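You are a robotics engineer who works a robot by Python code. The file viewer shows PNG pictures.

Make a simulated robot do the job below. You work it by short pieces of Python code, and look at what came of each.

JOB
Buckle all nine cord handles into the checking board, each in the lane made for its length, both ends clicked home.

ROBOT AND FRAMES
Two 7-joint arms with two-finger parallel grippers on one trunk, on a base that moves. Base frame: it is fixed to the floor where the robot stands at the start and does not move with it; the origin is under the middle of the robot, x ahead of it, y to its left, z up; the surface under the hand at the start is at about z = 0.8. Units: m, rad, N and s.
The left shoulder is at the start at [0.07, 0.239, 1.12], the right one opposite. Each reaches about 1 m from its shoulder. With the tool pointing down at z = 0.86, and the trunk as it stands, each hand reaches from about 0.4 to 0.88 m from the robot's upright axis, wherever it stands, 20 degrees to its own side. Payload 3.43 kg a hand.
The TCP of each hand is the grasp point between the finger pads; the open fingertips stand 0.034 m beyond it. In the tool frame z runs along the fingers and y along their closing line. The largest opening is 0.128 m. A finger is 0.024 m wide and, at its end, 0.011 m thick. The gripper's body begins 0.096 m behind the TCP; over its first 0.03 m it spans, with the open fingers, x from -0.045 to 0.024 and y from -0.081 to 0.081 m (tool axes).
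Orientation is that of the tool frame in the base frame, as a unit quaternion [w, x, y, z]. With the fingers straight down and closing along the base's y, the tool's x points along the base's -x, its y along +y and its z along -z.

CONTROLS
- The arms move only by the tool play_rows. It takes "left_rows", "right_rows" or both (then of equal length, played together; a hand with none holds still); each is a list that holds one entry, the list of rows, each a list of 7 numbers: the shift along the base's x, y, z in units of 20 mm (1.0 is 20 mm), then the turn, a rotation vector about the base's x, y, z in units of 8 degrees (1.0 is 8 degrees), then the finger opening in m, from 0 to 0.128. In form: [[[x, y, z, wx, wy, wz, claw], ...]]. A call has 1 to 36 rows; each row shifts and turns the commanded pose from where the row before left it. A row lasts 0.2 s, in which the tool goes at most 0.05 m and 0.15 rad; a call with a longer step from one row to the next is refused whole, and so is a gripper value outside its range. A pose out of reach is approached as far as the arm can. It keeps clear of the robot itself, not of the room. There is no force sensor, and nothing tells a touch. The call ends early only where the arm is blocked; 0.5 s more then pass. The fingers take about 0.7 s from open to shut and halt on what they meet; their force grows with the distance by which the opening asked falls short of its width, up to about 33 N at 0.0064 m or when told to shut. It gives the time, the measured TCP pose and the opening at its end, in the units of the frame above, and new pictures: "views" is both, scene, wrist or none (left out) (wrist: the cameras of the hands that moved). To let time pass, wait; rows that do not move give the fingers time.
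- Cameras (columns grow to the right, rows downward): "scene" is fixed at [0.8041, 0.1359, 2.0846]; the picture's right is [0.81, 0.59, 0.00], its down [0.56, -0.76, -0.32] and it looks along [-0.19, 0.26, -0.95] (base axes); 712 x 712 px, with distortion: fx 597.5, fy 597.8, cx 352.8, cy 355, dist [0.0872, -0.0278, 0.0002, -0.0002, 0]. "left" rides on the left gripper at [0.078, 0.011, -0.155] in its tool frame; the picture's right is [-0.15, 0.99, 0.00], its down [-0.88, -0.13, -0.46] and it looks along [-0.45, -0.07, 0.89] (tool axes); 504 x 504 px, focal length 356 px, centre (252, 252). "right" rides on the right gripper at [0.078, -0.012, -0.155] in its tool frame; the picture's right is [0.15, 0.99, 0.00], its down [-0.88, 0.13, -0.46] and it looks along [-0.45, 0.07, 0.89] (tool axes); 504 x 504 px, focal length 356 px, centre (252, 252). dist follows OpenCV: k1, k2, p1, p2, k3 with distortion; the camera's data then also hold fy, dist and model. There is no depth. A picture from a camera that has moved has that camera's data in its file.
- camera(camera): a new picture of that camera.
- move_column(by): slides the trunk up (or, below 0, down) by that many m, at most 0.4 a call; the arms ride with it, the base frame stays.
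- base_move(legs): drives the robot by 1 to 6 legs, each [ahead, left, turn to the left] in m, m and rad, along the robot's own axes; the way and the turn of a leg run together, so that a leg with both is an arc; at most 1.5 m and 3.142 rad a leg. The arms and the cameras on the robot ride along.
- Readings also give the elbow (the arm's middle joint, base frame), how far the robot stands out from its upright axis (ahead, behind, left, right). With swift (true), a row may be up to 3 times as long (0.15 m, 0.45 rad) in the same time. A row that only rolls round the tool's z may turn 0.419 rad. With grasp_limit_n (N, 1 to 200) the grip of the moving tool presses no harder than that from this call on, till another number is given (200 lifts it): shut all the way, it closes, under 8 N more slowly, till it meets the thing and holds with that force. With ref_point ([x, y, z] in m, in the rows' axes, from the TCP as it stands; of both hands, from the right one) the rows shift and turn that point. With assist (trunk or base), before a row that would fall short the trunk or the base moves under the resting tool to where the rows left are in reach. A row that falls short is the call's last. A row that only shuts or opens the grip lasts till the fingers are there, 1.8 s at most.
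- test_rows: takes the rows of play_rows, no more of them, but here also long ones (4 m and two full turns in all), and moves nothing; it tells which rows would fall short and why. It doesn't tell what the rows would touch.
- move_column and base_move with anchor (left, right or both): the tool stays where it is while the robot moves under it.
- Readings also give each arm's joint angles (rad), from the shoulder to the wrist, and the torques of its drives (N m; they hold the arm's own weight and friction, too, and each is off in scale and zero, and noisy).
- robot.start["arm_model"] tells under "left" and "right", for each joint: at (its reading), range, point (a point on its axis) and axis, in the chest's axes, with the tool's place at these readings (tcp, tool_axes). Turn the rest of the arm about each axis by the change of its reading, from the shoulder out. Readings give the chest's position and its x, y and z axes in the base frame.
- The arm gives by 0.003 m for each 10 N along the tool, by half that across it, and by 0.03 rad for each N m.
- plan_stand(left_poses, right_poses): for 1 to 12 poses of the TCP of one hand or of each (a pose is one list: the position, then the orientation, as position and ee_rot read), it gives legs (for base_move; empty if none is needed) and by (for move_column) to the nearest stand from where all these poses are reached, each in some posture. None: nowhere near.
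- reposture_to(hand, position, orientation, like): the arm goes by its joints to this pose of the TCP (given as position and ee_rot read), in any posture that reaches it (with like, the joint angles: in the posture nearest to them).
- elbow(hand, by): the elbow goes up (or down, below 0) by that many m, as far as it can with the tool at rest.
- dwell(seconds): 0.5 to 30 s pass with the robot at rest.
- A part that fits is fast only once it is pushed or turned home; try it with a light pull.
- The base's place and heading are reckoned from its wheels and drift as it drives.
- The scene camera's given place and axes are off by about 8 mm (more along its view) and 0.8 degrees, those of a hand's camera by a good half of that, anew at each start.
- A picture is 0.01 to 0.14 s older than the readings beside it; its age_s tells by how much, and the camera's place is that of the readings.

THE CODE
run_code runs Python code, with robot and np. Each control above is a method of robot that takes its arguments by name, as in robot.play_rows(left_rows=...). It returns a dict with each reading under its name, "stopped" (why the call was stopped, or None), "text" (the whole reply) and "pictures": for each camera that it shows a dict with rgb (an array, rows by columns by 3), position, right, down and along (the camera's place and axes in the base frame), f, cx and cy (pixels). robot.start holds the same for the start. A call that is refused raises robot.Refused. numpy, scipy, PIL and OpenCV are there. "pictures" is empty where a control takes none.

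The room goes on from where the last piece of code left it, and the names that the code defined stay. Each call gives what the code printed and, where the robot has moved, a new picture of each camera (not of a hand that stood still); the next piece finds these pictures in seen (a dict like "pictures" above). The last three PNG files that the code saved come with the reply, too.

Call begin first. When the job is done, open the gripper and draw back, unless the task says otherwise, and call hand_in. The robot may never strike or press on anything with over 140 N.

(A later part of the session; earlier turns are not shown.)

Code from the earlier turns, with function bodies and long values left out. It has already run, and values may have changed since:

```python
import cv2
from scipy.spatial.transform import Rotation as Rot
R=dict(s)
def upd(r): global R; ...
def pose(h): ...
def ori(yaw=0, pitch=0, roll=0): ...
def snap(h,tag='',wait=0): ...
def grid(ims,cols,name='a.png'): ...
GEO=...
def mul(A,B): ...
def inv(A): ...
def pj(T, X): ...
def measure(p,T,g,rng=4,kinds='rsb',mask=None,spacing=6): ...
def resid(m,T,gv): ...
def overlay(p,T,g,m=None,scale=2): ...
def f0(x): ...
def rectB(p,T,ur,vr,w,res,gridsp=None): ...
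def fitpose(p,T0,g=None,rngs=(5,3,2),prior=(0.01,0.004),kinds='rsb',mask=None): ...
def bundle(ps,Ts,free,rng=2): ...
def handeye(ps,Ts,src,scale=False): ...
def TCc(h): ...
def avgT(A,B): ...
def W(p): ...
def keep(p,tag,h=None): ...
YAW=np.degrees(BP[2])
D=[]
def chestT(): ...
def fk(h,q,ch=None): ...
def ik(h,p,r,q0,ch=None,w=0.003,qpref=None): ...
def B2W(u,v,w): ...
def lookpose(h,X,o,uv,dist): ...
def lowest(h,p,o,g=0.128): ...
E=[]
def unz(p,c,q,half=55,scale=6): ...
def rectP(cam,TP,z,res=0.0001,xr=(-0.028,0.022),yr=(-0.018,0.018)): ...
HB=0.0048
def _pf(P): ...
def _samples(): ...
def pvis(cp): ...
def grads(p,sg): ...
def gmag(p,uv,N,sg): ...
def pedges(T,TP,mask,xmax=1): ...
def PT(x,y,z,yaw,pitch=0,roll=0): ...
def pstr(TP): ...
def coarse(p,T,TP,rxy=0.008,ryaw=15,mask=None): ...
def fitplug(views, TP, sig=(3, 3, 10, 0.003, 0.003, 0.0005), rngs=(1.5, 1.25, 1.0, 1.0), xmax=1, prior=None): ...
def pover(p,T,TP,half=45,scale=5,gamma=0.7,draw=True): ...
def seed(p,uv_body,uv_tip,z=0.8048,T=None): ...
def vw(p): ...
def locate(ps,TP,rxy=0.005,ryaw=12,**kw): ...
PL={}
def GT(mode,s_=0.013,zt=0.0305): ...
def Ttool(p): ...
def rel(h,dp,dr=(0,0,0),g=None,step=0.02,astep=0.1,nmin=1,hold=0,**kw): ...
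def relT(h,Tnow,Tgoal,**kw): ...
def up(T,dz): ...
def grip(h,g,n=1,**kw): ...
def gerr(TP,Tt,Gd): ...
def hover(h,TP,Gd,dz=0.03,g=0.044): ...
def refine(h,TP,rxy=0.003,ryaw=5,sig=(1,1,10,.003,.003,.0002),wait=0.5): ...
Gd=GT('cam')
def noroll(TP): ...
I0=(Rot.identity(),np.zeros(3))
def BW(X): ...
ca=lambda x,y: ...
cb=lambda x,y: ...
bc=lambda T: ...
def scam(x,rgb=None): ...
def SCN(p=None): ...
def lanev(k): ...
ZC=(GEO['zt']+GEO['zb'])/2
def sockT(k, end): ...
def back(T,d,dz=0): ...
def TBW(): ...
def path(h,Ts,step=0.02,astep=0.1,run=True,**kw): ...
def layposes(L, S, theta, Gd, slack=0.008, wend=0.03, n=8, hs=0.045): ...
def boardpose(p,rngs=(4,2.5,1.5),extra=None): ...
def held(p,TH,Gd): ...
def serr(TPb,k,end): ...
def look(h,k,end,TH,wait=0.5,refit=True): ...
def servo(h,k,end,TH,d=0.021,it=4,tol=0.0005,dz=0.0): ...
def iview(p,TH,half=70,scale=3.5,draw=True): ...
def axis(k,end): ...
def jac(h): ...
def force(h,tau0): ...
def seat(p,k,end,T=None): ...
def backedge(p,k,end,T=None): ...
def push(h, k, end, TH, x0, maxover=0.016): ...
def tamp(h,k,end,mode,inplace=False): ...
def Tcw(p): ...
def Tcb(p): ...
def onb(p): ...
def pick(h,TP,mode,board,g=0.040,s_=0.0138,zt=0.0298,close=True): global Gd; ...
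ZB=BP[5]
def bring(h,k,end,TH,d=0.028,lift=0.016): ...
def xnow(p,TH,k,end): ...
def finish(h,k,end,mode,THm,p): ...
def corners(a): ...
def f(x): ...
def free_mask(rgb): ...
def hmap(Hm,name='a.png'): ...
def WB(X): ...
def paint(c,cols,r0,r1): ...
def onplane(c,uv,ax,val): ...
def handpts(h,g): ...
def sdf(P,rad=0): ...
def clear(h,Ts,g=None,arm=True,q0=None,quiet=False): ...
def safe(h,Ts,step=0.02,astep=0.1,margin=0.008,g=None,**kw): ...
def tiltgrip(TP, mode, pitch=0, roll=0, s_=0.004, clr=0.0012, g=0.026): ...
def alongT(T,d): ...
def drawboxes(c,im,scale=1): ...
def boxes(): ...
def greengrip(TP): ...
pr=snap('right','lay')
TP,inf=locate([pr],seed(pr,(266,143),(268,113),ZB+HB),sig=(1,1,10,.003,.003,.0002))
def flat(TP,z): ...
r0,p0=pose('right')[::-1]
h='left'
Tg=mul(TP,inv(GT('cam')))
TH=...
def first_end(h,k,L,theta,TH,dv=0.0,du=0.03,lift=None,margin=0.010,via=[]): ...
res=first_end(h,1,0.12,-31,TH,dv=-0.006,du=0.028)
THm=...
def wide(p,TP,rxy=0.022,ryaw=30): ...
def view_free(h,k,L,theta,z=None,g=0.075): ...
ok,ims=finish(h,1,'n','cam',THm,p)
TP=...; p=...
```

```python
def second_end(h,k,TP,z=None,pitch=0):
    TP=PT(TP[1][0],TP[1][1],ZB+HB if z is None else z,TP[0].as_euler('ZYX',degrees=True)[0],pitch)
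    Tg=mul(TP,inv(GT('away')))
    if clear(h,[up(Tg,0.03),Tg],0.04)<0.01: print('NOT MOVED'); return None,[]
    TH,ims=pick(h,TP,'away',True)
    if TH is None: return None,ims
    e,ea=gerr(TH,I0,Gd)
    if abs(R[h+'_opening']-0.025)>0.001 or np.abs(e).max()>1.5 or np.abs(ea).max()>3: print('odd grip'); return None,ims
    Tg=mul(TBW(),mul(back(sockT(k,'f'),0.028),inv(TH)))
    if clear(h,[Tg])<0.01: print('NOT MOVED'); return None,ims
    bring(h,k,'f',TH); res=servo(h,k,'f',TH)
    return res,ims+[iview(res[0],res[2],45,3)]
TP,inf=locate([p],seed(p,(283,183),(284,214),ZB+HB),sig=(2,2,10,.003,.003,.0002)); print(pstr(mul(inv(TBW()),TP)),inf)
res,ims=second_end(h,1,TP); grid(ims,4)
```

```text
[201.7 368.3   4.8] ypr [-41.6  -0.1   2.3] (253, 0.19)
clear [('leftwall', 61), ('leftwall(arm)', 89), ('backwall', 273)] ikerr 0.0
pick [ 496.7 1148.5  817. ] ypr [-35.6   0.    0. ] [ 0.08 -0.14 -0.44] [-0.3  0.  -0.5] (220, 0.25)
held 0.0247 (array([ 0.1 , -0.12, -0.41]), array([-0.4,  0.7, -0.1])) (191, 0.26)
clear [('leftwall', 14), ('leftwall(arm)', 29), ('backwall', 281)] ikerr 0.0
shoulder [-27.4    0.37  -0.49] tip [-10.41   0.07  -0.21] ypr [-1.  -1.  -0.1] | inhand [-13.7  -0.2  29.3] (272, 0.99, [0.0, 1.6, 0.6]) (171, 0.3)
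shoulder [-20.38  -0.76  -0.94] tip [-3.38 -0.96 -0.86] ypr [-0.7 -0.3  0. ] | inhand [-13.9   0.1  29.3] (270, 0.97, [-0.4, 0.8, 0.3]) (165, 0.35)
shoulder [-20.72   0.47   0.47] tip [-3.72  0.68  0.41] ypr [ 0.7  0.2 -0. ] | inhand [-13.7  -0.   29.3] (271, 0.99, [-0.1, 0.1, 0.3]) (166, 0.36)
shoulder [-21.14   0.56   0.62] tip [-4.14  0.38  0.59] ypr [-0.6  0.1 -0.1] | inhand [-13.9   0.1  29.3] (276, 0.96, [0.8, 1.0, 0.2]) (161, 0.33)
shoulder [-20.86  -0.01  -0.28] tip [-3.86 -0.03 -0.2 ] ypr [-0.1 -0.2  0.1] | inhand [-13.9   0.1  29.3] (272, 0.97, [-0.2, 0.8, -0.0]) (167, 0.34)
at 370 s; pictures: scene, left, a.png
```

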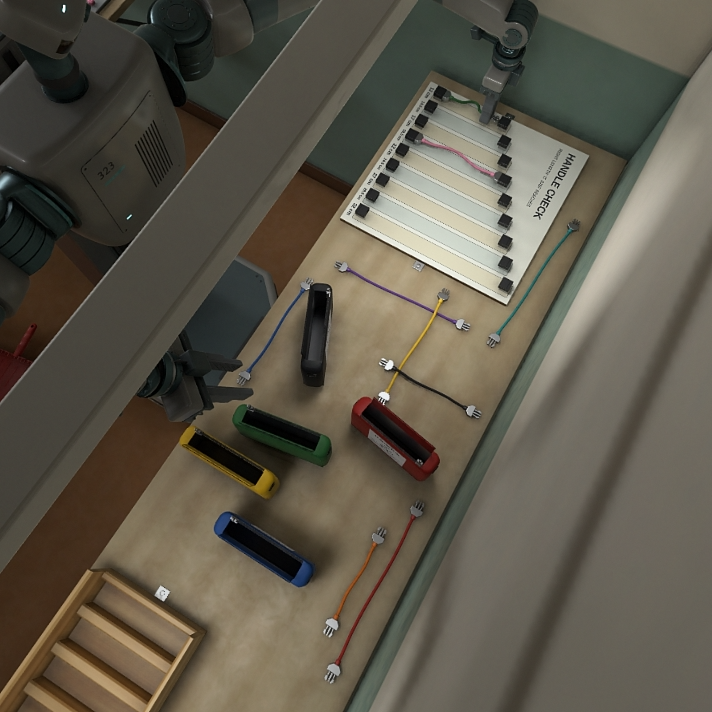

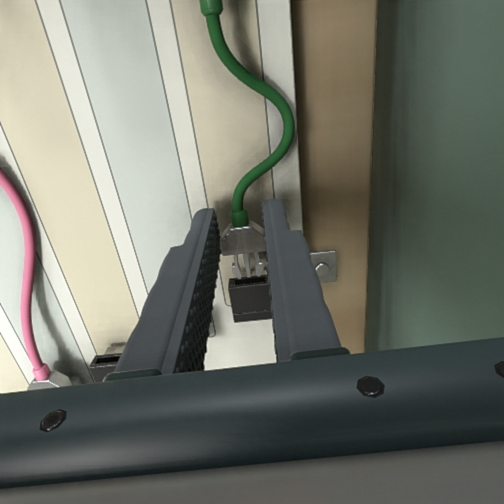

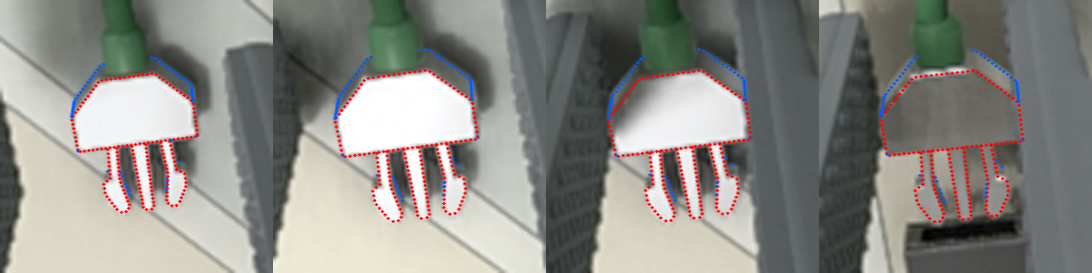

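```python
p,Tt,THm=res
ok,ims=finish(h,1,'f','away',THm,p); grid(ims,2)
if ok: safe(h,[(ori(YAW),np.array([0.42,1.12,0.98])),(ori(YAW),np.array([0.36,1.12,1.0]))],step=0.03)
for mode in('cam','away'):
  for roll in (-8,8):
    Tg=tiltgrip(PL['orangeL'],mode,0,roll); print(mode,roll,Tg[0].apply([0,0,1]))
    if Tg[0].apply([0,0,1])[0]>0:
        Ts=[(Tg[0],np.array([0.7,0.21,1.13])),up(Tg,0.2),Tg]; clear('right',Ts,0.04); print(path('right',Ts,run=False))
```

```text
push -11:-12.5/4N 2:-4.6/13N 5:-0.7/11N 6:-0.7/12N
back edge -17.35
tamp [15.8 -1.6  4.6] back edge -16.9
clear [('leftwall', 26), ('leftwall(arm)', 43), ('backwall(arm)', 300)] ikerr 0.0
cam -8 [ 0.1384  0.0145 -0.9903]
clear [('backwall', 28), ('redflap', 45), ('red', 58)] ikerr 0.0
every row is in reach
cam 8 [-0.1384 -0.0145 -0.9903]
away -8 [-0.1384 -0.0145 -0.9903]
away 8 [ 0.1384  0.0145 -0.9903]
clear [('backwall', 28), ('blueflap', 54), ('blue', 55)] ikerr 0.0
every row is in reach
at 389 s; pictures: scene, left, a.png
```

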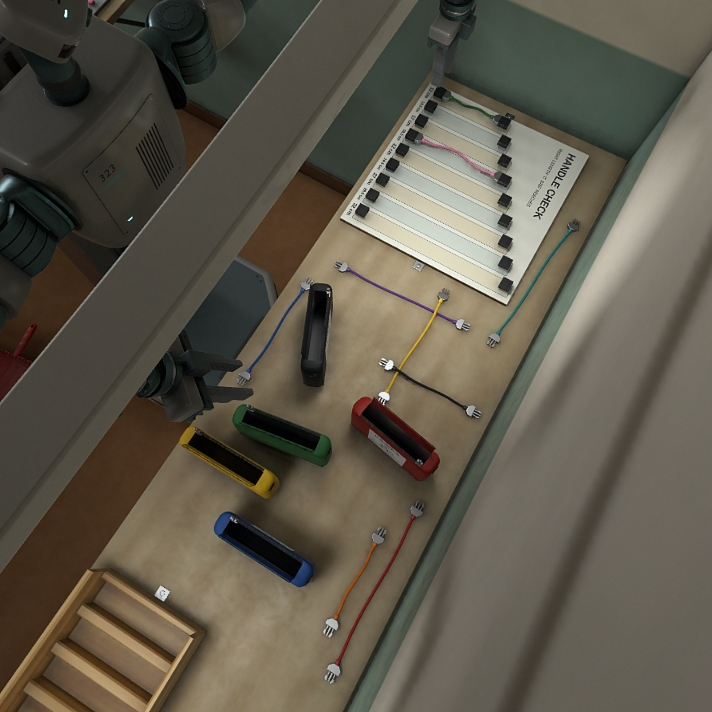

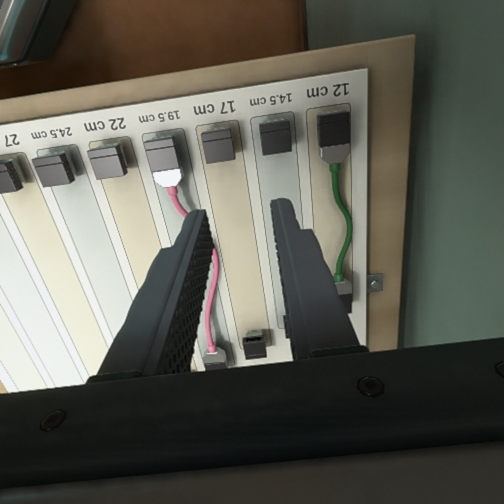

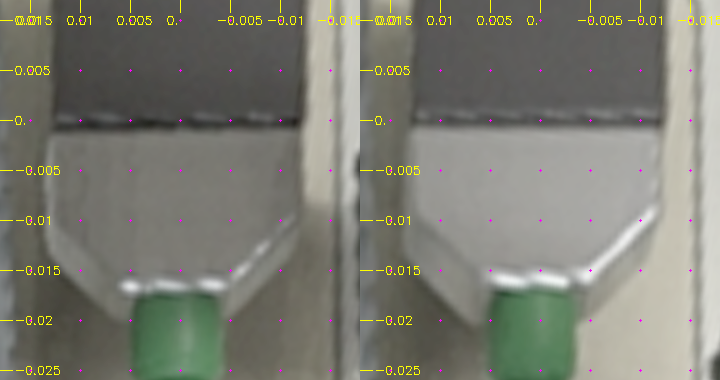

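```python
def roughpick(h,TP,fn,g=0.040,dzs=(0.02,0.0)):
    ims=[]; z0=TP[1][2]
    for dz in dzs:
        p=snap(h,'r',0.5); TQ,inf=locate([p],TP,0.004,6,sig=(1,1,10,.003,.003,.0002)); print(pstr(TQ),inf); ims.append(pover(p,Tcw(p),TQ,50,3))
        if inf[1]>0.36 or inf[0]<150: print('doubtful'); return None,ims
        TP=flat(TQ,z0); Tg=fn(TP); relT(h,Ttool(p),up(Tg,dz),step=0.007)
    p=snap(h,'r',0.5); TQ,inf=locate([p],TP,0.002,3,sig=(1,1,10,.003,.003,.0002)); e=Ttool(p)[1]-fn(flat(TQ,z0))[1]; print('err',e*1000,inf)
    if np.abs(e).max()>0.0025: return None,ims+[pover(p,Tcw(p),TQ,50,3)]
    TH=mul(inv(Ttool(p)),flat(TQ,z0)); w=grip(h,0.0); print('width',w)
    p=snap(h,'r',0.5); ims.append(pover(p,TCc(h),TH,50,3,draw=False))
    return TH,ims
h='right'; fn=lambda TP:tiltgrip(TP,'cam',0,-8,s_=0.005,clr=0.0008,g=0.034)
TP=flat(PL['orangeL'],0.8048); Tg=fn(TP)
if safe(h,[(ori(0,10),np.array([0.6,0.21,1.14])),(Tg[0],np.array([0.72,0.21,1.12])),up(Tg,0.2),up(Tg,0.05)],step=0.03,g=0.036):
    THo,ims=roughpick(h,TP,fn); grid(ims,3)
```

```text
clear [('backwall', 28), ('backwall(arm)', 63), ('blueflap', 75)] ikerr 0.0001
[844.9 217.5 804.8] ypr [96.  -0.1 -0.1] (245, 0.24)
[845.1 216.4 804.8] ypr [96.   0.1 -0.1] (242, 0.24)
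err [-0.2822 -0.0137  0.5971] (250, 0.13)
width 0.0251
at 402 s; pictures: scene, right, a.png
```

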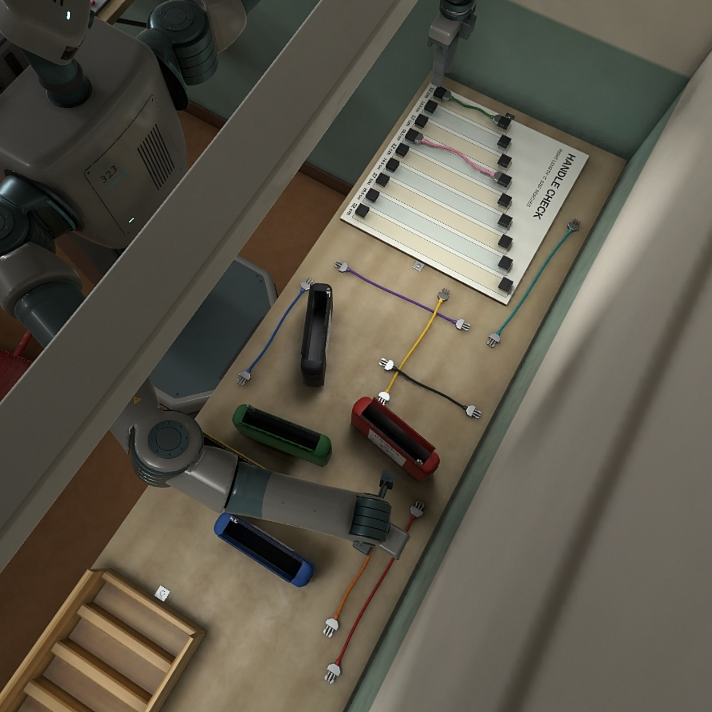

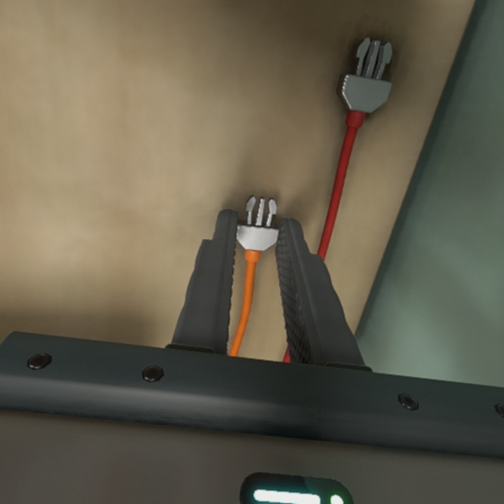

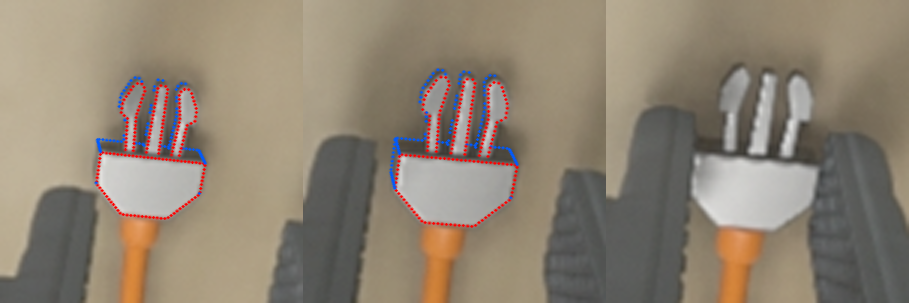

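```python
def ferry_lay(L,S,theta,t,pa=40,pb=25,wend=0.0115,slack=0.004):
    mk=lambda a:(PT(0,0,0,0,a,180)[0],np.array(t))
    LPa,A=layposes(L,S,theta,mk(pa),slack=slack,wend=wend); LPb,A=layposes(L,S,theta,mk(pb),slack=slack,wend=wend)
    n=len(LPa); LP=[]
    for i,(a,b) in enumerate(zip(LPa,LPb)):
        f=np.clip((i-3)/(n-4),0,1); LP.append((Rot.from_rotvec(f*(b[0]*a[0].inv()).as_rotvec())*a[0],a[1]+f*(b[1]-a[1])))
    return LP,A
print(pstr(THo))
p0,r0=pose(h)
LP,A=ferry_lay(0.145,(0.13,0.028),58,[THo[1][0],0,0.030],42,25); print(A)
Ts=[(r0,p0+[-0.003,0,0.03]),(r0,np.array([0.80,0.21,1.02])),(r0,np.array([0.74,0.22,1.21])),(ori(-10,15),np.array([0.62,0.28,1.21])),(LP[0][0],np.array([0.55,0.62,1.21])),(LP[0][0],LP[0][1]*[1,1,0]+[0,0,1.14]),LP[0]]
c=clear(h,Ts+LP); t=path(h,Ts+LP,run=False); print(t)
if c>0.02 and t.startswith('every') and safe(h,Ts,step=0.025):
    upd(robot.dwell(seconds=2))
    if safe(h,LP[1:],step=0.012,margin=0.02):
        grip(h,0.042); rel(h,[0,0,0.07],step=0.015)
```

```text
[ 4.9  0.2 34.3] ypr [  -0.2   -0.2 -172. ]
[0.2392 0.2027]
clear [('backwall', 29), ('redflap', 52), ('backwall(arm)', 64)] ikerr 0.0012
every row is in reach
clear [('backwall', 29), ('redflap', 52), ('backwall(arm)', 64)] ikerr 0.0012
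clear [('black', 76), ('blackflap(arm)', 78), ('blackflap', 84)] ikerr 0.0
at 426 s; pictures: scene, right
```

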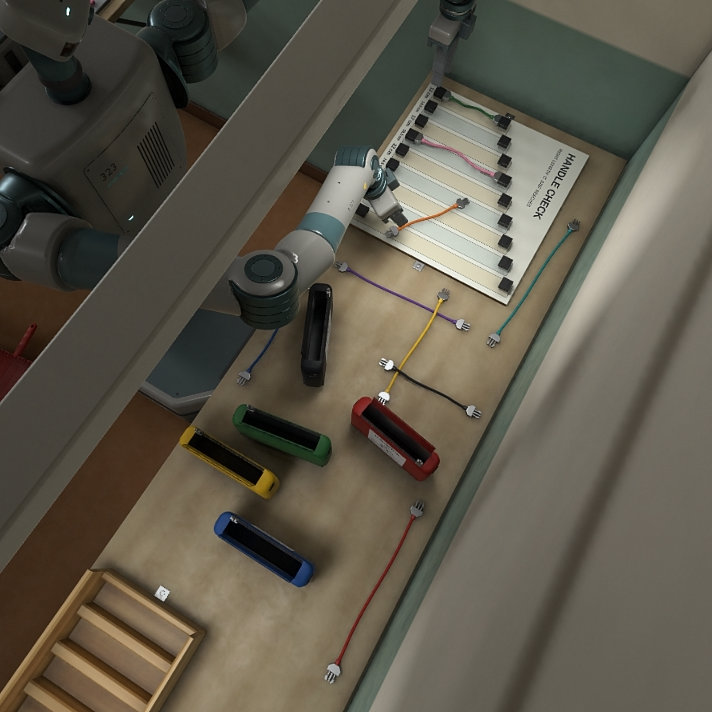

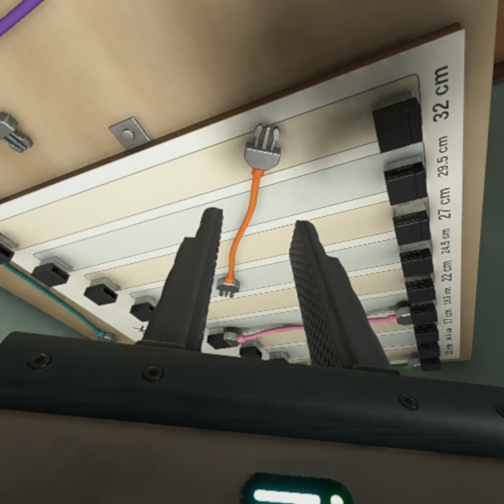

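```python
pr=snap('right','lay'); onb(pr)
TP,inf=locate([pr],seed(pr,(263,158),(266,126),ZB+HB),sig=(1,1,10,.003,.003,.0002)); print(pstr(TP),inf)
def parkR():
    r0,p0=pose('right')[::-1]
    return safe('right',[(r0,p0*[1,1,0]+[0,0,1.13]),(ori(60,30),np.array([0.50,0.25,1.15]))],step=0.04)
def goodgrip(h,TH):
    if TH is None: return False
    e,ea=gerr(TH,I0,Gd)
    return abs(R[h+'_opening']-0.025)<0.001 and np.abs(e).max()<1.5 and np.abs(ea).max()<3
def first_end(h,k,L,theta,TH,dv=0.0,du=0.03,lift=None,margin=0.010,via=[],slack=0.008):
    LP,A=layposes(L,(GEO['un']+du,lanev(k)+dv),theta,Gd,slack=slack); p0,r0=pose(h)
    Tg=mul(TBW(),mul(back(sockT(k,'n'),0.025),inv(TH)))
    if lift is None:
        d=-r0.apply([1,0,0]); d[2]=0; lift=[(r0,p0+[0,0,0.04]),(r0,(p0+d*0.3*L)*[1,1,0]+[0,0,LP[0][1][2]])]
    Ts1=lift+via+[LP[0]]; Ts2=LP[1:]+[up(Tg,0.008),Tg]
    print('A',A); c=clear(h,Ts1+Ts2); t=path(h,Ts1+Ts2,run=False)
    if c<margin or not t.startswith('every'): print('NOT MOVED',t); return None
    if path(h,Ts1,0.02,0.08).get('stopped'): return None
    upd(robot.dwell(seconds=2.0))
    if path(h,Ts2,0.014,0.08).get('stopped'): return None
    return servo(h,k,'n',TH,tol=0.0006)
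parkR()
h='left'; TP=flat(TP,ZB+HB); Tg=mul(TP,inv(GT('cam'))); res=None
if safe(h,[up(Tg,0.1)],step=0.04,g=0.04):
    TH,ims=pick(h,TP,'cam',True)
    if goodgrip(h,TH):
        res=first_end(h,2,0.145,-15,TH,du=0.028,slack=0.04)
        if res: ims.append(iview(res[0],res[2],45,3))
    grid(ims,4)
```

```text
[461.8 801.3 817.1] ypr [-117.4    1.7   -0.4] (212, 0.15)
clear [('blackflap', 109), ('black', 117), ('greenflap', 141)] ikerr 0.0
clear [('leftwall(arm)', 82), ('leftwall', 110), ('blackflap', 201)] ikerr 0.0
pick [461.9 801.5 817. ] ypr [-118.1    0.     0. ] [ 0.09 -0.05 -0.24] [ 0.   0.3 -0.2] (268, 0.16)
held 0.0247 (array([ 0.09, -0.11, -0.24]), array([ 0.3, -0. ,  0. ])) (232, 0.2)
A [0.2469 0.3406]
clear [('leftwall', 65), ('leftwall(arm)', 83), ('black', 164)] ikerr 0.0
shoulder [-24.77   0.86  -0.31] tip [-7.77  0.89 -0.6 ] ypr [0.1 1.  0.8] | inhand [13.5 -0.2 29.5] (551, 0.9, [0.2, -0.4, -0.6]) (227, 0.16)
shoulder [-20.77   0.46   0.63] tip [-3.77  0.45  0.65] ypr [-0.  -0.1 -0.2] | inhand [13.5 -0.2 29.5] (548, 0.85, [-0.0, -0.5, -0.9]) (223, 0.16)
shoulder [-20.85   0.24   0.2 ] tip [-3.85  0.25  0.23] ypr [ 0.  -0.1 -0.2] | inhand [13.5 -0.2 29.5] (538, 0.86, [-0.0, -0.6, -0.9]) (222, 0.16)
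at 457 s; pictures: scene, right, left, a.png
```

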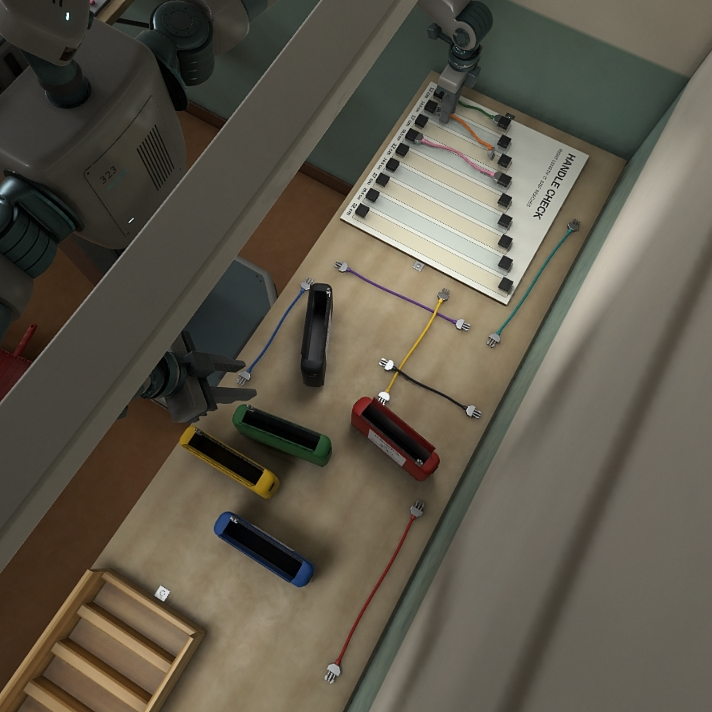

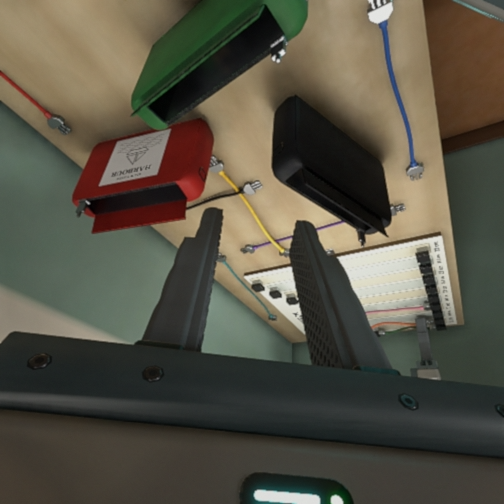

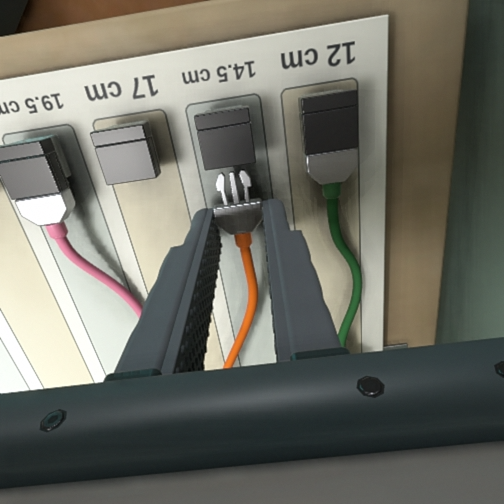

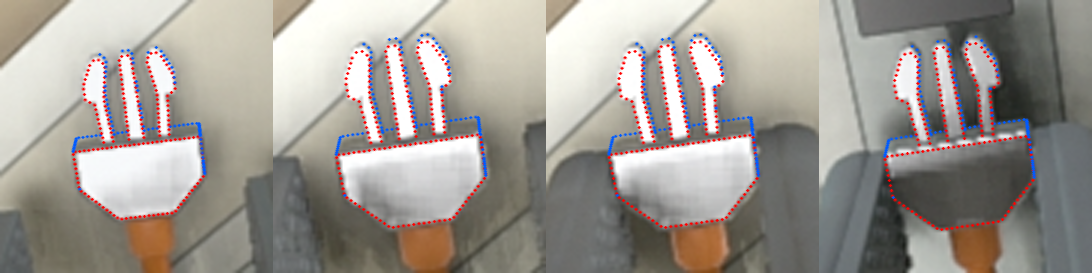

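```python
p,Tt,THm=res
ok,ims=finish(h,2,'n','cam',THm,p)
if ok:
    p,TP=view_free(h,2,0.145,-15); ims.append(cv2.resize(pover(p,Tcw(p),TP,45,4),(360,380)))
grid(ims,3)
```

```text
push -11:-13.5/3N 2:-5.3/12N 5:-4.6/14N 7:0.4/10N 8:0.4/11N
back edge -16.35
tamp [-14.4   0.   -3.9] back edge -15.7
clear [('leftwall', 70), ('leftwall(arm)', 87), ('backwall(arm)', 244)] ikerr 0.0
free [234.6 337.1   4.8] ypr [8.2 0.4 0.7] (246, 0.25)
at 477 s; pictures: scene, left, a.png
```

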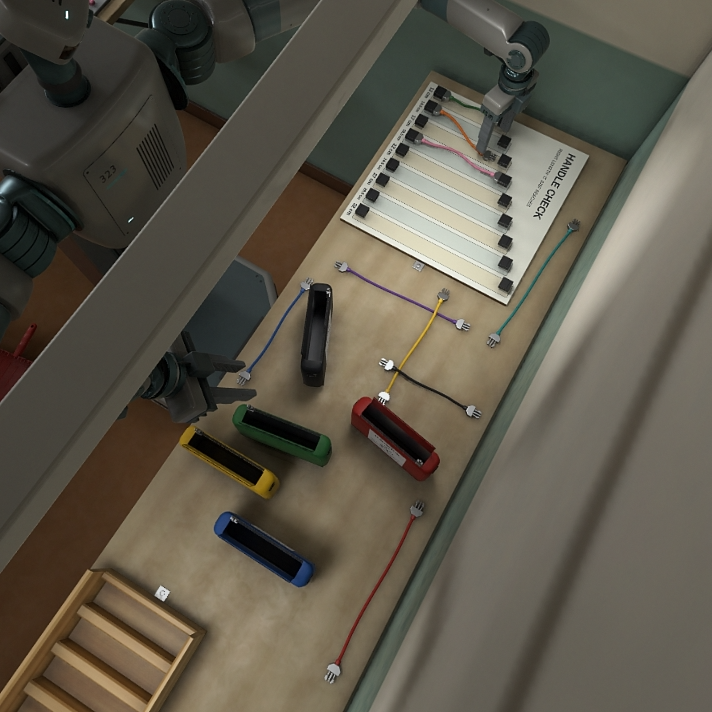

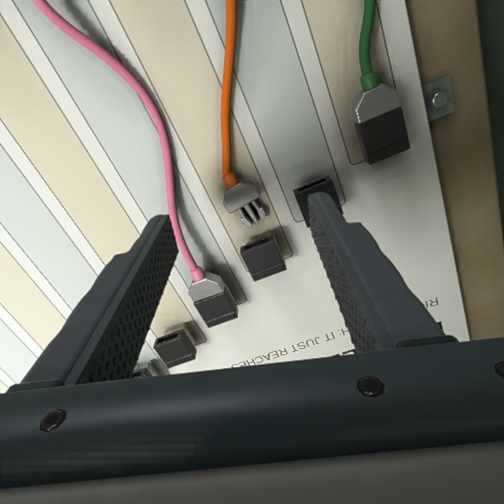

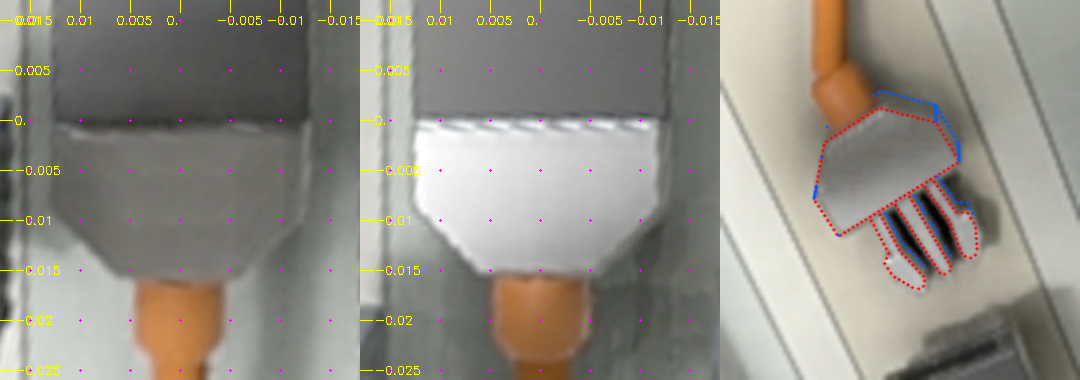

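```python
def bring(h,k,end,TH,d=0.028,lift=0.016):
    Tb=back(sockT(k,end),d); Tg=mul(TBW(),mul(Tb,inv(TH)))
    p0,r0=pose(h); cur=mul(inv(TBW()),mul((r0,p0),TH)); Ts=[(r0,p0+[0,0,lift])]
    if cur[1][0]>Tb[1][0]:
        mid=(cur[0],np.array([Tb[1][0],cur[1][1]+0.25*(Tb[1][1]-cur[1][1]),max(cur[1][2]+lift,ZC+0.003)])); Ts.append(mul(TBW(),mul(mid,inv(TH))))
    path(h,Ts+[(Tg[0],Tg[1]+[0,0,0.003]),Tg],step=0.012,astep=0.08)
servo.__defaults__=(0.021,4,0.0006,0.0)
def lined(res,k,end):
    if not res: return False
    p,Tt,THm=res; _,A,tip=serr(mul(Tt,THm),k,end)
    return abs(tip[1])<0.0009 and abs(tip[2])<0.0009 and np.abs(A[0].as_euler('ZYX',degrees=True)).max()<1.6
res,ims=second_end(h,2,TP); grid(ims,4,'a.png')
if lined(res,2,'f'):
    ok,ims=finish(h,2,'f','away',res[2],res[0]); grid(ims,2,'b.png')
```

```text
clear [('leftwall', 109), ('leftwall(arm)', 128), ('backwall(arm)', 247)] ikerr 0.0
pick [ 533.4 1121.1  817. ] ypr [13.8  0.   0. ] [0.19 0.41 0.43] [-0.2  0.1  0.1] (179, 0.24)
held 0.0249 (array([ 0.05, -0.21,  0.37]), array([-0.2, -0.4,  1.2])) (154, 0.38)
clear [('leftwall', 64), ('leftwall(arm)', 80), ('backwall(arm)', 259)] ikerr 0.0
shoulder [-27.62   0.09  -0.28] tip [-10.63  -0.44  -0.2 ] ypr [-1.8 -0.3 -0.1] | inhand [-13.9   0.2  30.2] (366, 0.97, [0.3, 0.7, -0.3]) (167, 0.3)
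shoulder [-19.88  -0.28   0.43] tip [-2.88 -0.28  0.55] ypr [ 0.  -0.4  0.4] | inhand [-14.    0.3  30.1] (351, 0.99, [0.1, 0.4, -0.8]) (172, 0.28)
push -11:-12.9/2N 2:-4.4/12N 5:-1.0/10N 6:-0.5/11N
back edge -17.3
tamp [15.3 -1.1  6.7] back edge -16.75
at 506 s; pictures: scene, left, a.png, b.png
```

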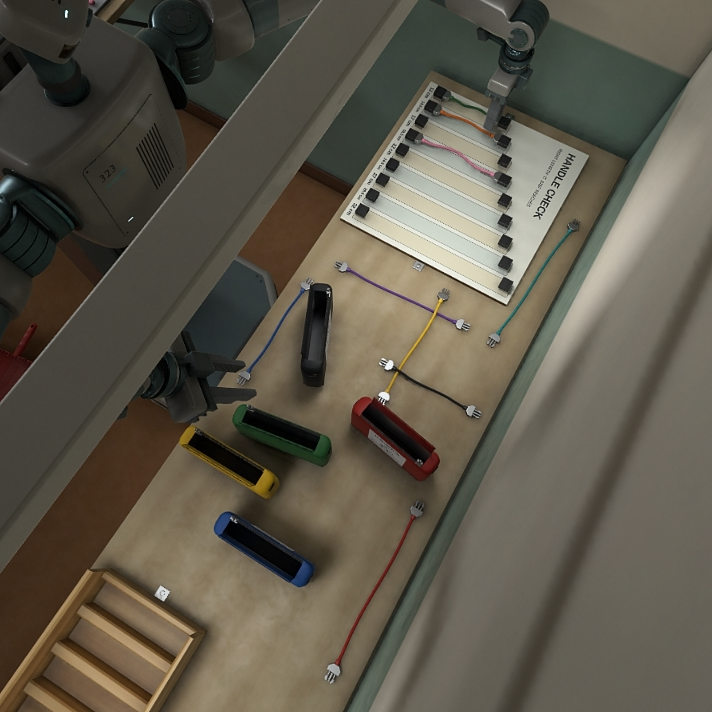

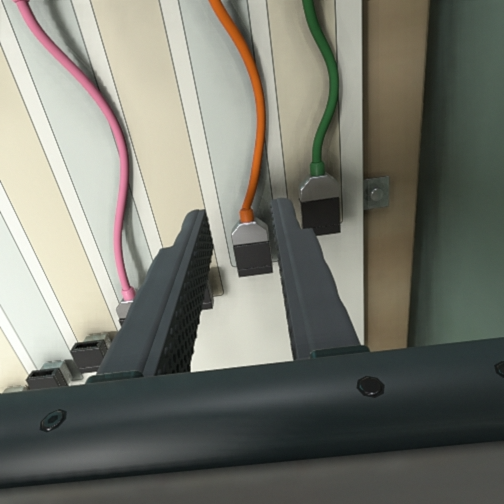

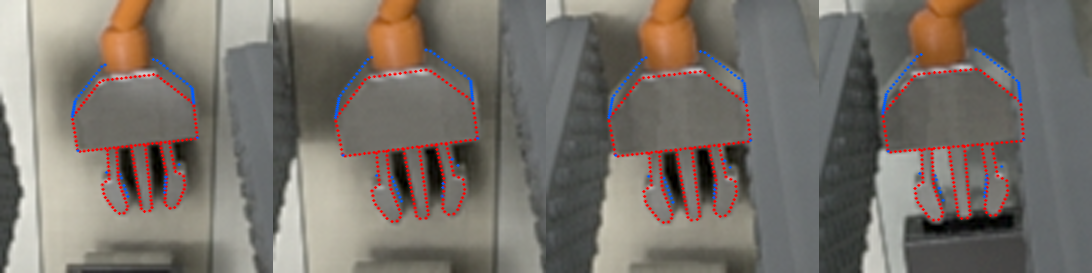

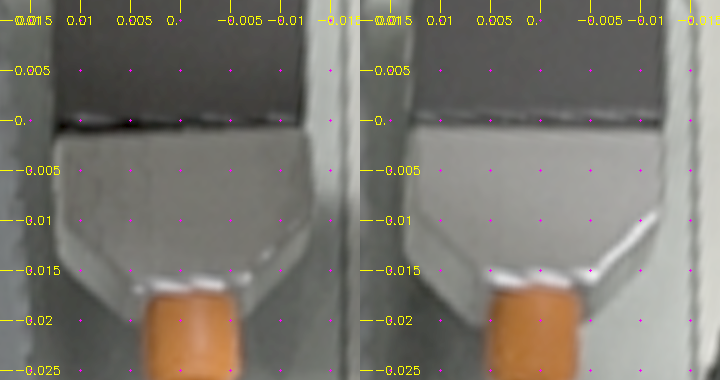

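```python
TP=PL['blackN']; X=TP[1]
o=ori(-70,15); pv=lookpose('left',X,o,(252,150),0.27); print(pv)
if safe(h,[(ori(YAW),np.array([0.55,0.95,0.97])),(o,pv+[0,0.03,0.05]),(o,pv)],step=0.035,g=0.07):
    a=snap(h,'b',0.5)
    TP,inf=locate([a,D[4],E[3]],TP,0.003,5,sig=(3,6,10,.003,.003,.0007)); print(pstr(TP),inf)
    grid([pover(a,Tcw(a),TP,60,4)],1)
    Tg=mul(noroll(TP),inv(GT('cam'))); clear(h,[up(Tg,0.08),Tg],0.04)
```

```text
[0.6323 0.529  0.9212]
clear [('black', 61), ('blackflap', 65), ('leftwall', 81)] ikerr 0.0
[644.8 525.1 803.8] ypr [-174.2    8.     0.9] (668, 0.24)
clear [('redflap', 16), ('blackflap', 26), ('red', 27)] ikerr 0.0
at 513 s; pictures: scene, left, a.png
```

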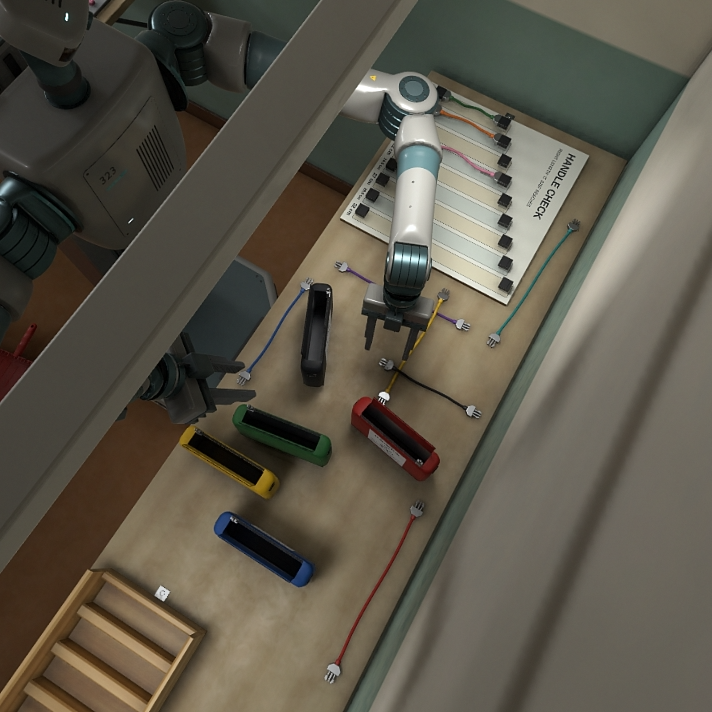

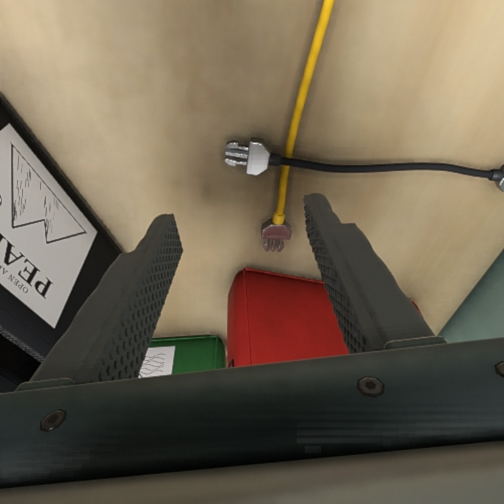

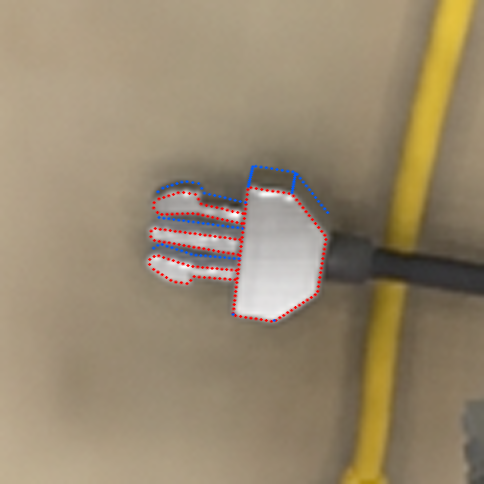

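```python
TP=PT(TP[1][0],TP[1][1],0.8046,-174.2,7.5); Tg=mul(TP,inv(GT('cam'))); p0,r0=pose(h); res=None
if safe(h,[(r0,p0+[0,0.03,0.09]),(Tg[0],Tg[1]+[0,0.03,0.17]),up(Tg,0.06)],step=0.03,g=0.04):
    TH,ims=pick(h,TP,'cam',False)
    if goodgrip(h,TH):
        res=first_end(h,3,0.17,-42,TH,du=0.03)
        if res: ims.append(iview(res[0],res[2],45,3))
    grid(ims,4)
```

```text
clear [('redflap', 27), ('red', 58), ('blackflap', 61)] ikerr 0.0
pick [644.9 525.2 804.6] ypr [-175.     7.5    0. ] [-0.06 -0.37  0.82] [-0.1  0.3  0.3] (232, 0.26)
held 0.0248 (array([-0.12, -0.02,  0.77]), array([-0.1, -0.1, -0.6])) (217, 0.25)
A [0.2533 0.1827]
clear [('redflap', 16), ('red', 30), ('blackflap', 34)] ikerr 0.0
shoulder [-24.91   1.93  -2.14] tip [-7.91  1.71 -2.35] ypr [-0.7  0.7  0.4] | inhand [13.3 -0.2 30.5] (666, 0.88, [0.1, 0.6, -0.2]) (242, 0.25)
shoulder [-20.09  -0.61   0.3 ] tip [-3.09 -0.43  0.19] ypr [ 0.6  0.4 -0.5] | inhand [13.4 -0.2 30.5] (651, 0.83, [-0.5, -0.3, -0.4]) (237, 0.25)
at 549 s; pictures: scene, left, a.png
```

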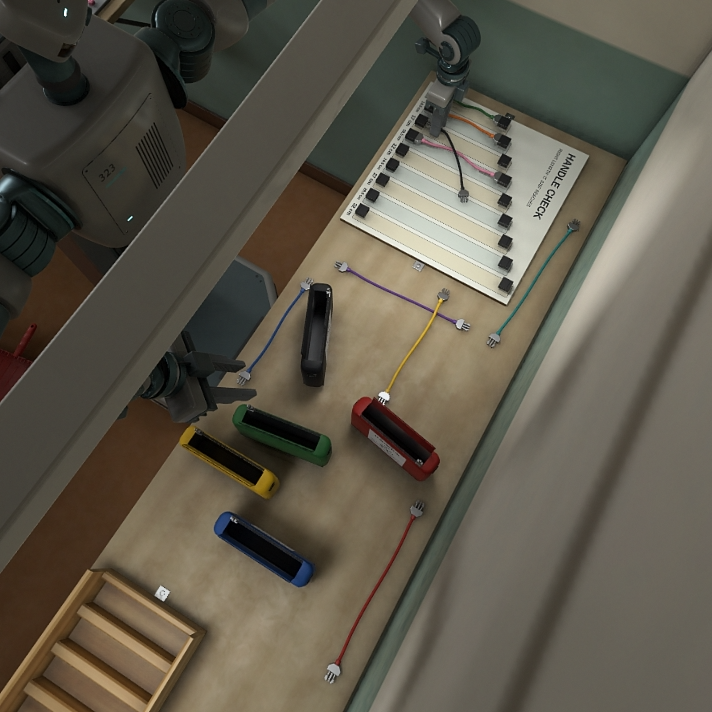

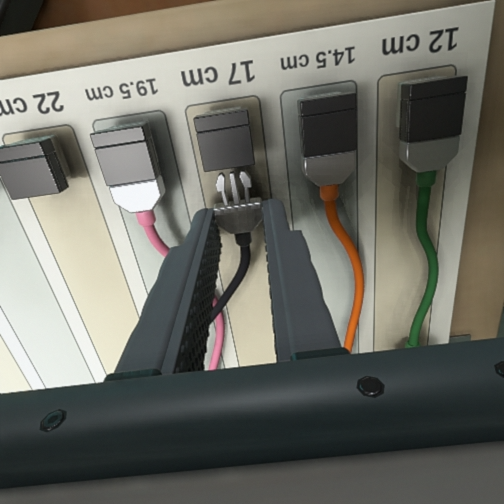

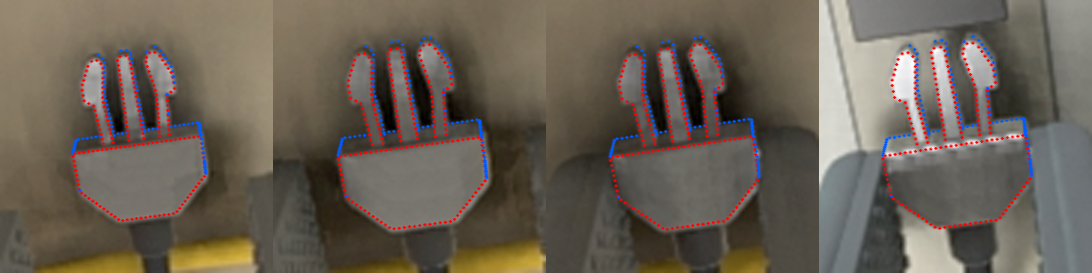

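```python
wide.__defaults__=(0.028,30)
p,Tt,THm=res
ok,ims=finish(h,3,'n','cam',THm,p)
if ok:
    p,TP=view_free(h,3,0.17,-38); ims.append(cv2.resize(pover(p,Tcw(p),TP,45,4),(360,380)))
grid(ims,3)
```

```text
push -11:-12.9/3N 2:-5.3/12N 5:-3.0/15N 7:1.1/12N 8:1.1/12N
back edge -16.7
tamp [-16.3  -0.   -4.1] back edge -16.5
clear [('leftwall(arm)', 90), ('leftwall', 125), ('backwall', 252)] ikerr 0.0
free [223.6 216.4   4.8] ypr [-52.1   1.    1.1] (232, 0.23)
at 570 s; pictures: scene, left, a.png
```

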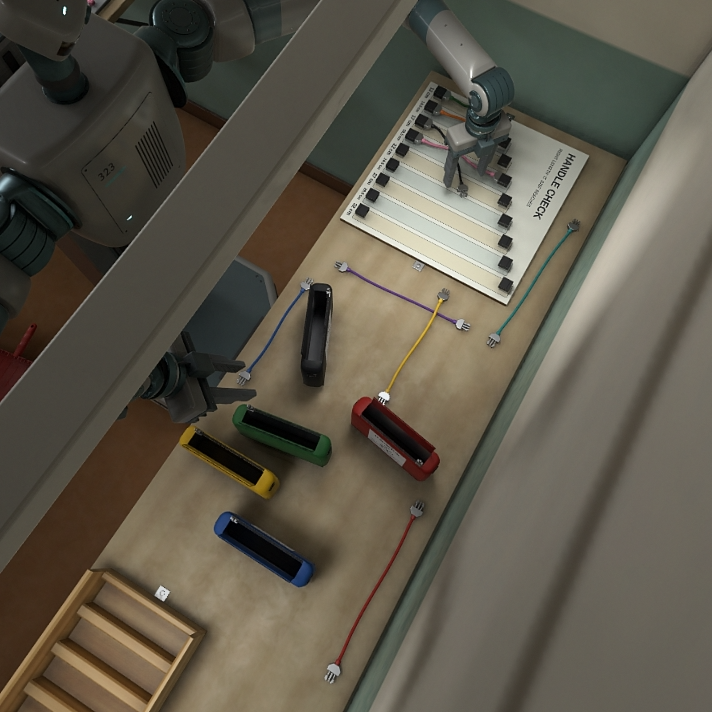

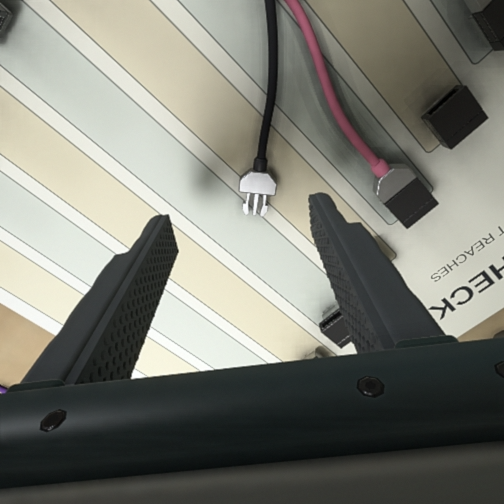

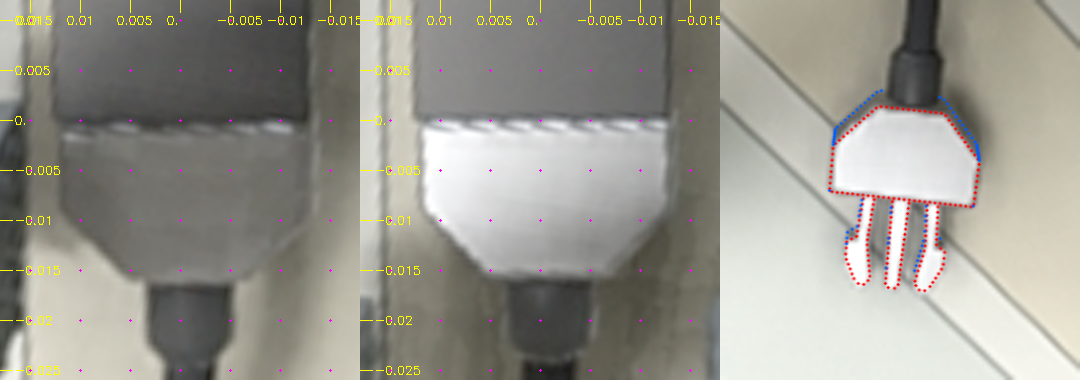

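```python
_bring=bring
def bring(h,k,end,TH,d=0.028,lift=0.016):
    if not OVER: return _bring(h,k,end,TH,d,lift)
    Tb=back(sockT(k,end),d); p0,r0=pose(h); cur=mul(inv(TBW()),mul((r0,p0),TH)); w=lambda T:mul(TBW(),mul(T,inv(TH)))
    a=back(cur,0.004); a=(a[0],a[1]*[1,1,0]+[0,0,0.038])
    path(h,[w(a),w(up(Tb,0.02)),w(Tb)],step=0.012,astep=0.08)
OVER=True
res,ims=second_end(h,3,TP); grid(ims,4,'a.png'); OVER=False
if lined(res,3,'f'):
    ok,ims=finish(h,3,'f','away',res[2],res[0]); grid(ims,2,'b.png')
```

```text
clear [('leftwall(arm)', 139), ('leftwall', 202), ('backwall', 243)] ikerr 0.0
pick [534.9 999.7 817. ] ypr [-46.2   0.    0. ] [0.09 0.12 0.08] [ 0.  -0.  -0.3] (221, 0.24)
held 0.0246 (array([ 0.1 , -0.11,  0.12]), array([-0.1,  0.6,  0.2])) (189, 0.25)
clear [('leftwall', 115), ('leftwall(arm)', 131), ('backwall', 246)] ikerr 0.0
shoulder [-26.14  -0.63  -0.18] tip [-9.15 -1.21  0.1 ] ypr [-2. -1. -0.] | inhand [-14.    0.1  29.9] (437, 0.98, [0.1, 0.7, -0.6]) (161, 0.33)
shoulder [-21.57   0.24   0.12] tip [-4.57  0.25  0.18] ypr [ 0.  -0.2  0.1] | inhand [-14.    0.2  29.9] (437, 0.99, [-0.2, 0.3, -0.4]) (159, 0.26)
push -11:-12.9/3N 2:-4.3/13N 5:-0.6/10N 6:0.0/11N
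back edge -15.95
tamp [17.1 -1.   3.9] back edge -15.5
at 599 s; pictures: scene, left, a.png, b.png
```

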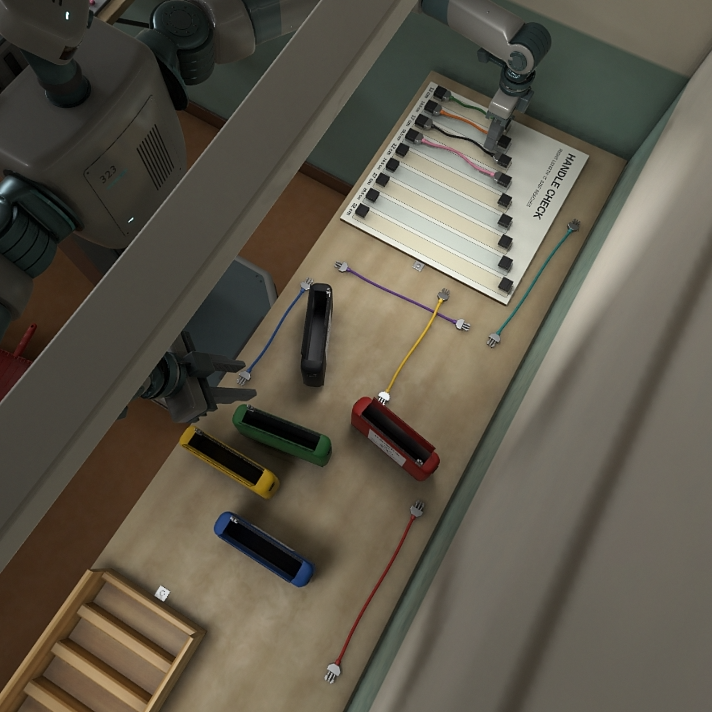

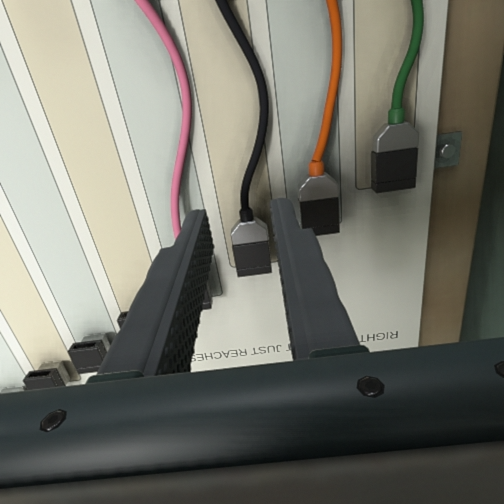

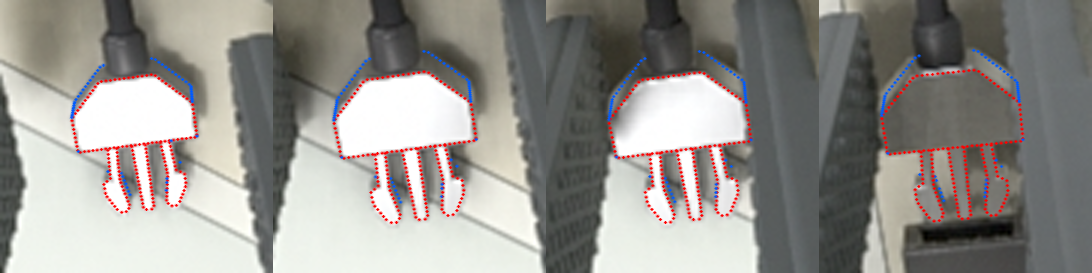

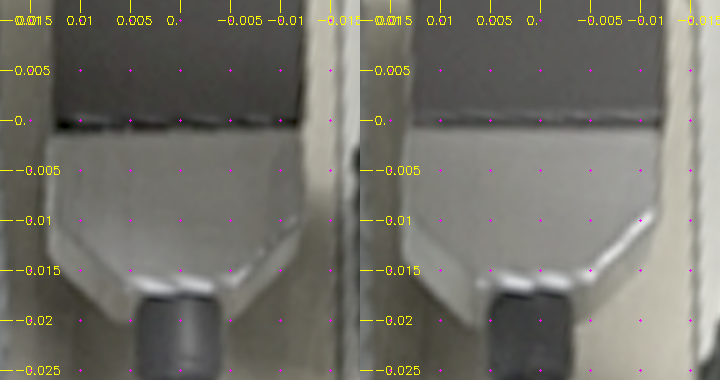

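```python
safe(h,[(ori(YAW),np.array([0.48,0.90,1.08]))],step=0.04)
for nm in('blueL','blueR'):
    for mode in('cam','away'):
        Tg=mul(flat(PL[nm],0.8048),inv(GT(mode))); Ts=[(Tg[0],np.array([0.45,0.7,1.08])),up(Tg,0.24),Tg]
        print(nm,mode); clear(h,Ts,0.04); print(path(h,Ts,run=False)[:200])
```

```text
clear [('leftwall(arm)', 126), ('leftwall', 127), ('backwall(arm)', 246)] ikerr 0.0
blueL cam
clear [('black', -9), ('blackflap', -8), ('blackflap(arm)', 45)] ikerr 0.0
every row is in reach
blueL away
clear [('black', -9), ('blackflap', -8), ('blackflap(arm)', 46)] ikerr 0.0595
left hand would fall short: row 7, 8 (row 7: joint 3, 7 at its end (1 is at the shoulder); short by 0.03 m and 0.0 rad; another posture of the arm reaches the last pose; with assist the robot looks fo
blueR cam
clear [('blackflap', 30), ('greenflap', 39), ('green', 41)] ikerr 0.0403
left hand would fall short: row 9, 10 (row 9: the arm would meet the robot's body; short by 0.096 m and 0.0 rad; another posture of the arm reaches the last pose; with assist the robot looks for a pla
blueR away
clear [('green', 30), ('blackflap', 30), ('greenflap', 39)] ikerr 0.0
every row is in reach
at 601 s; pictures: scene, left
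```

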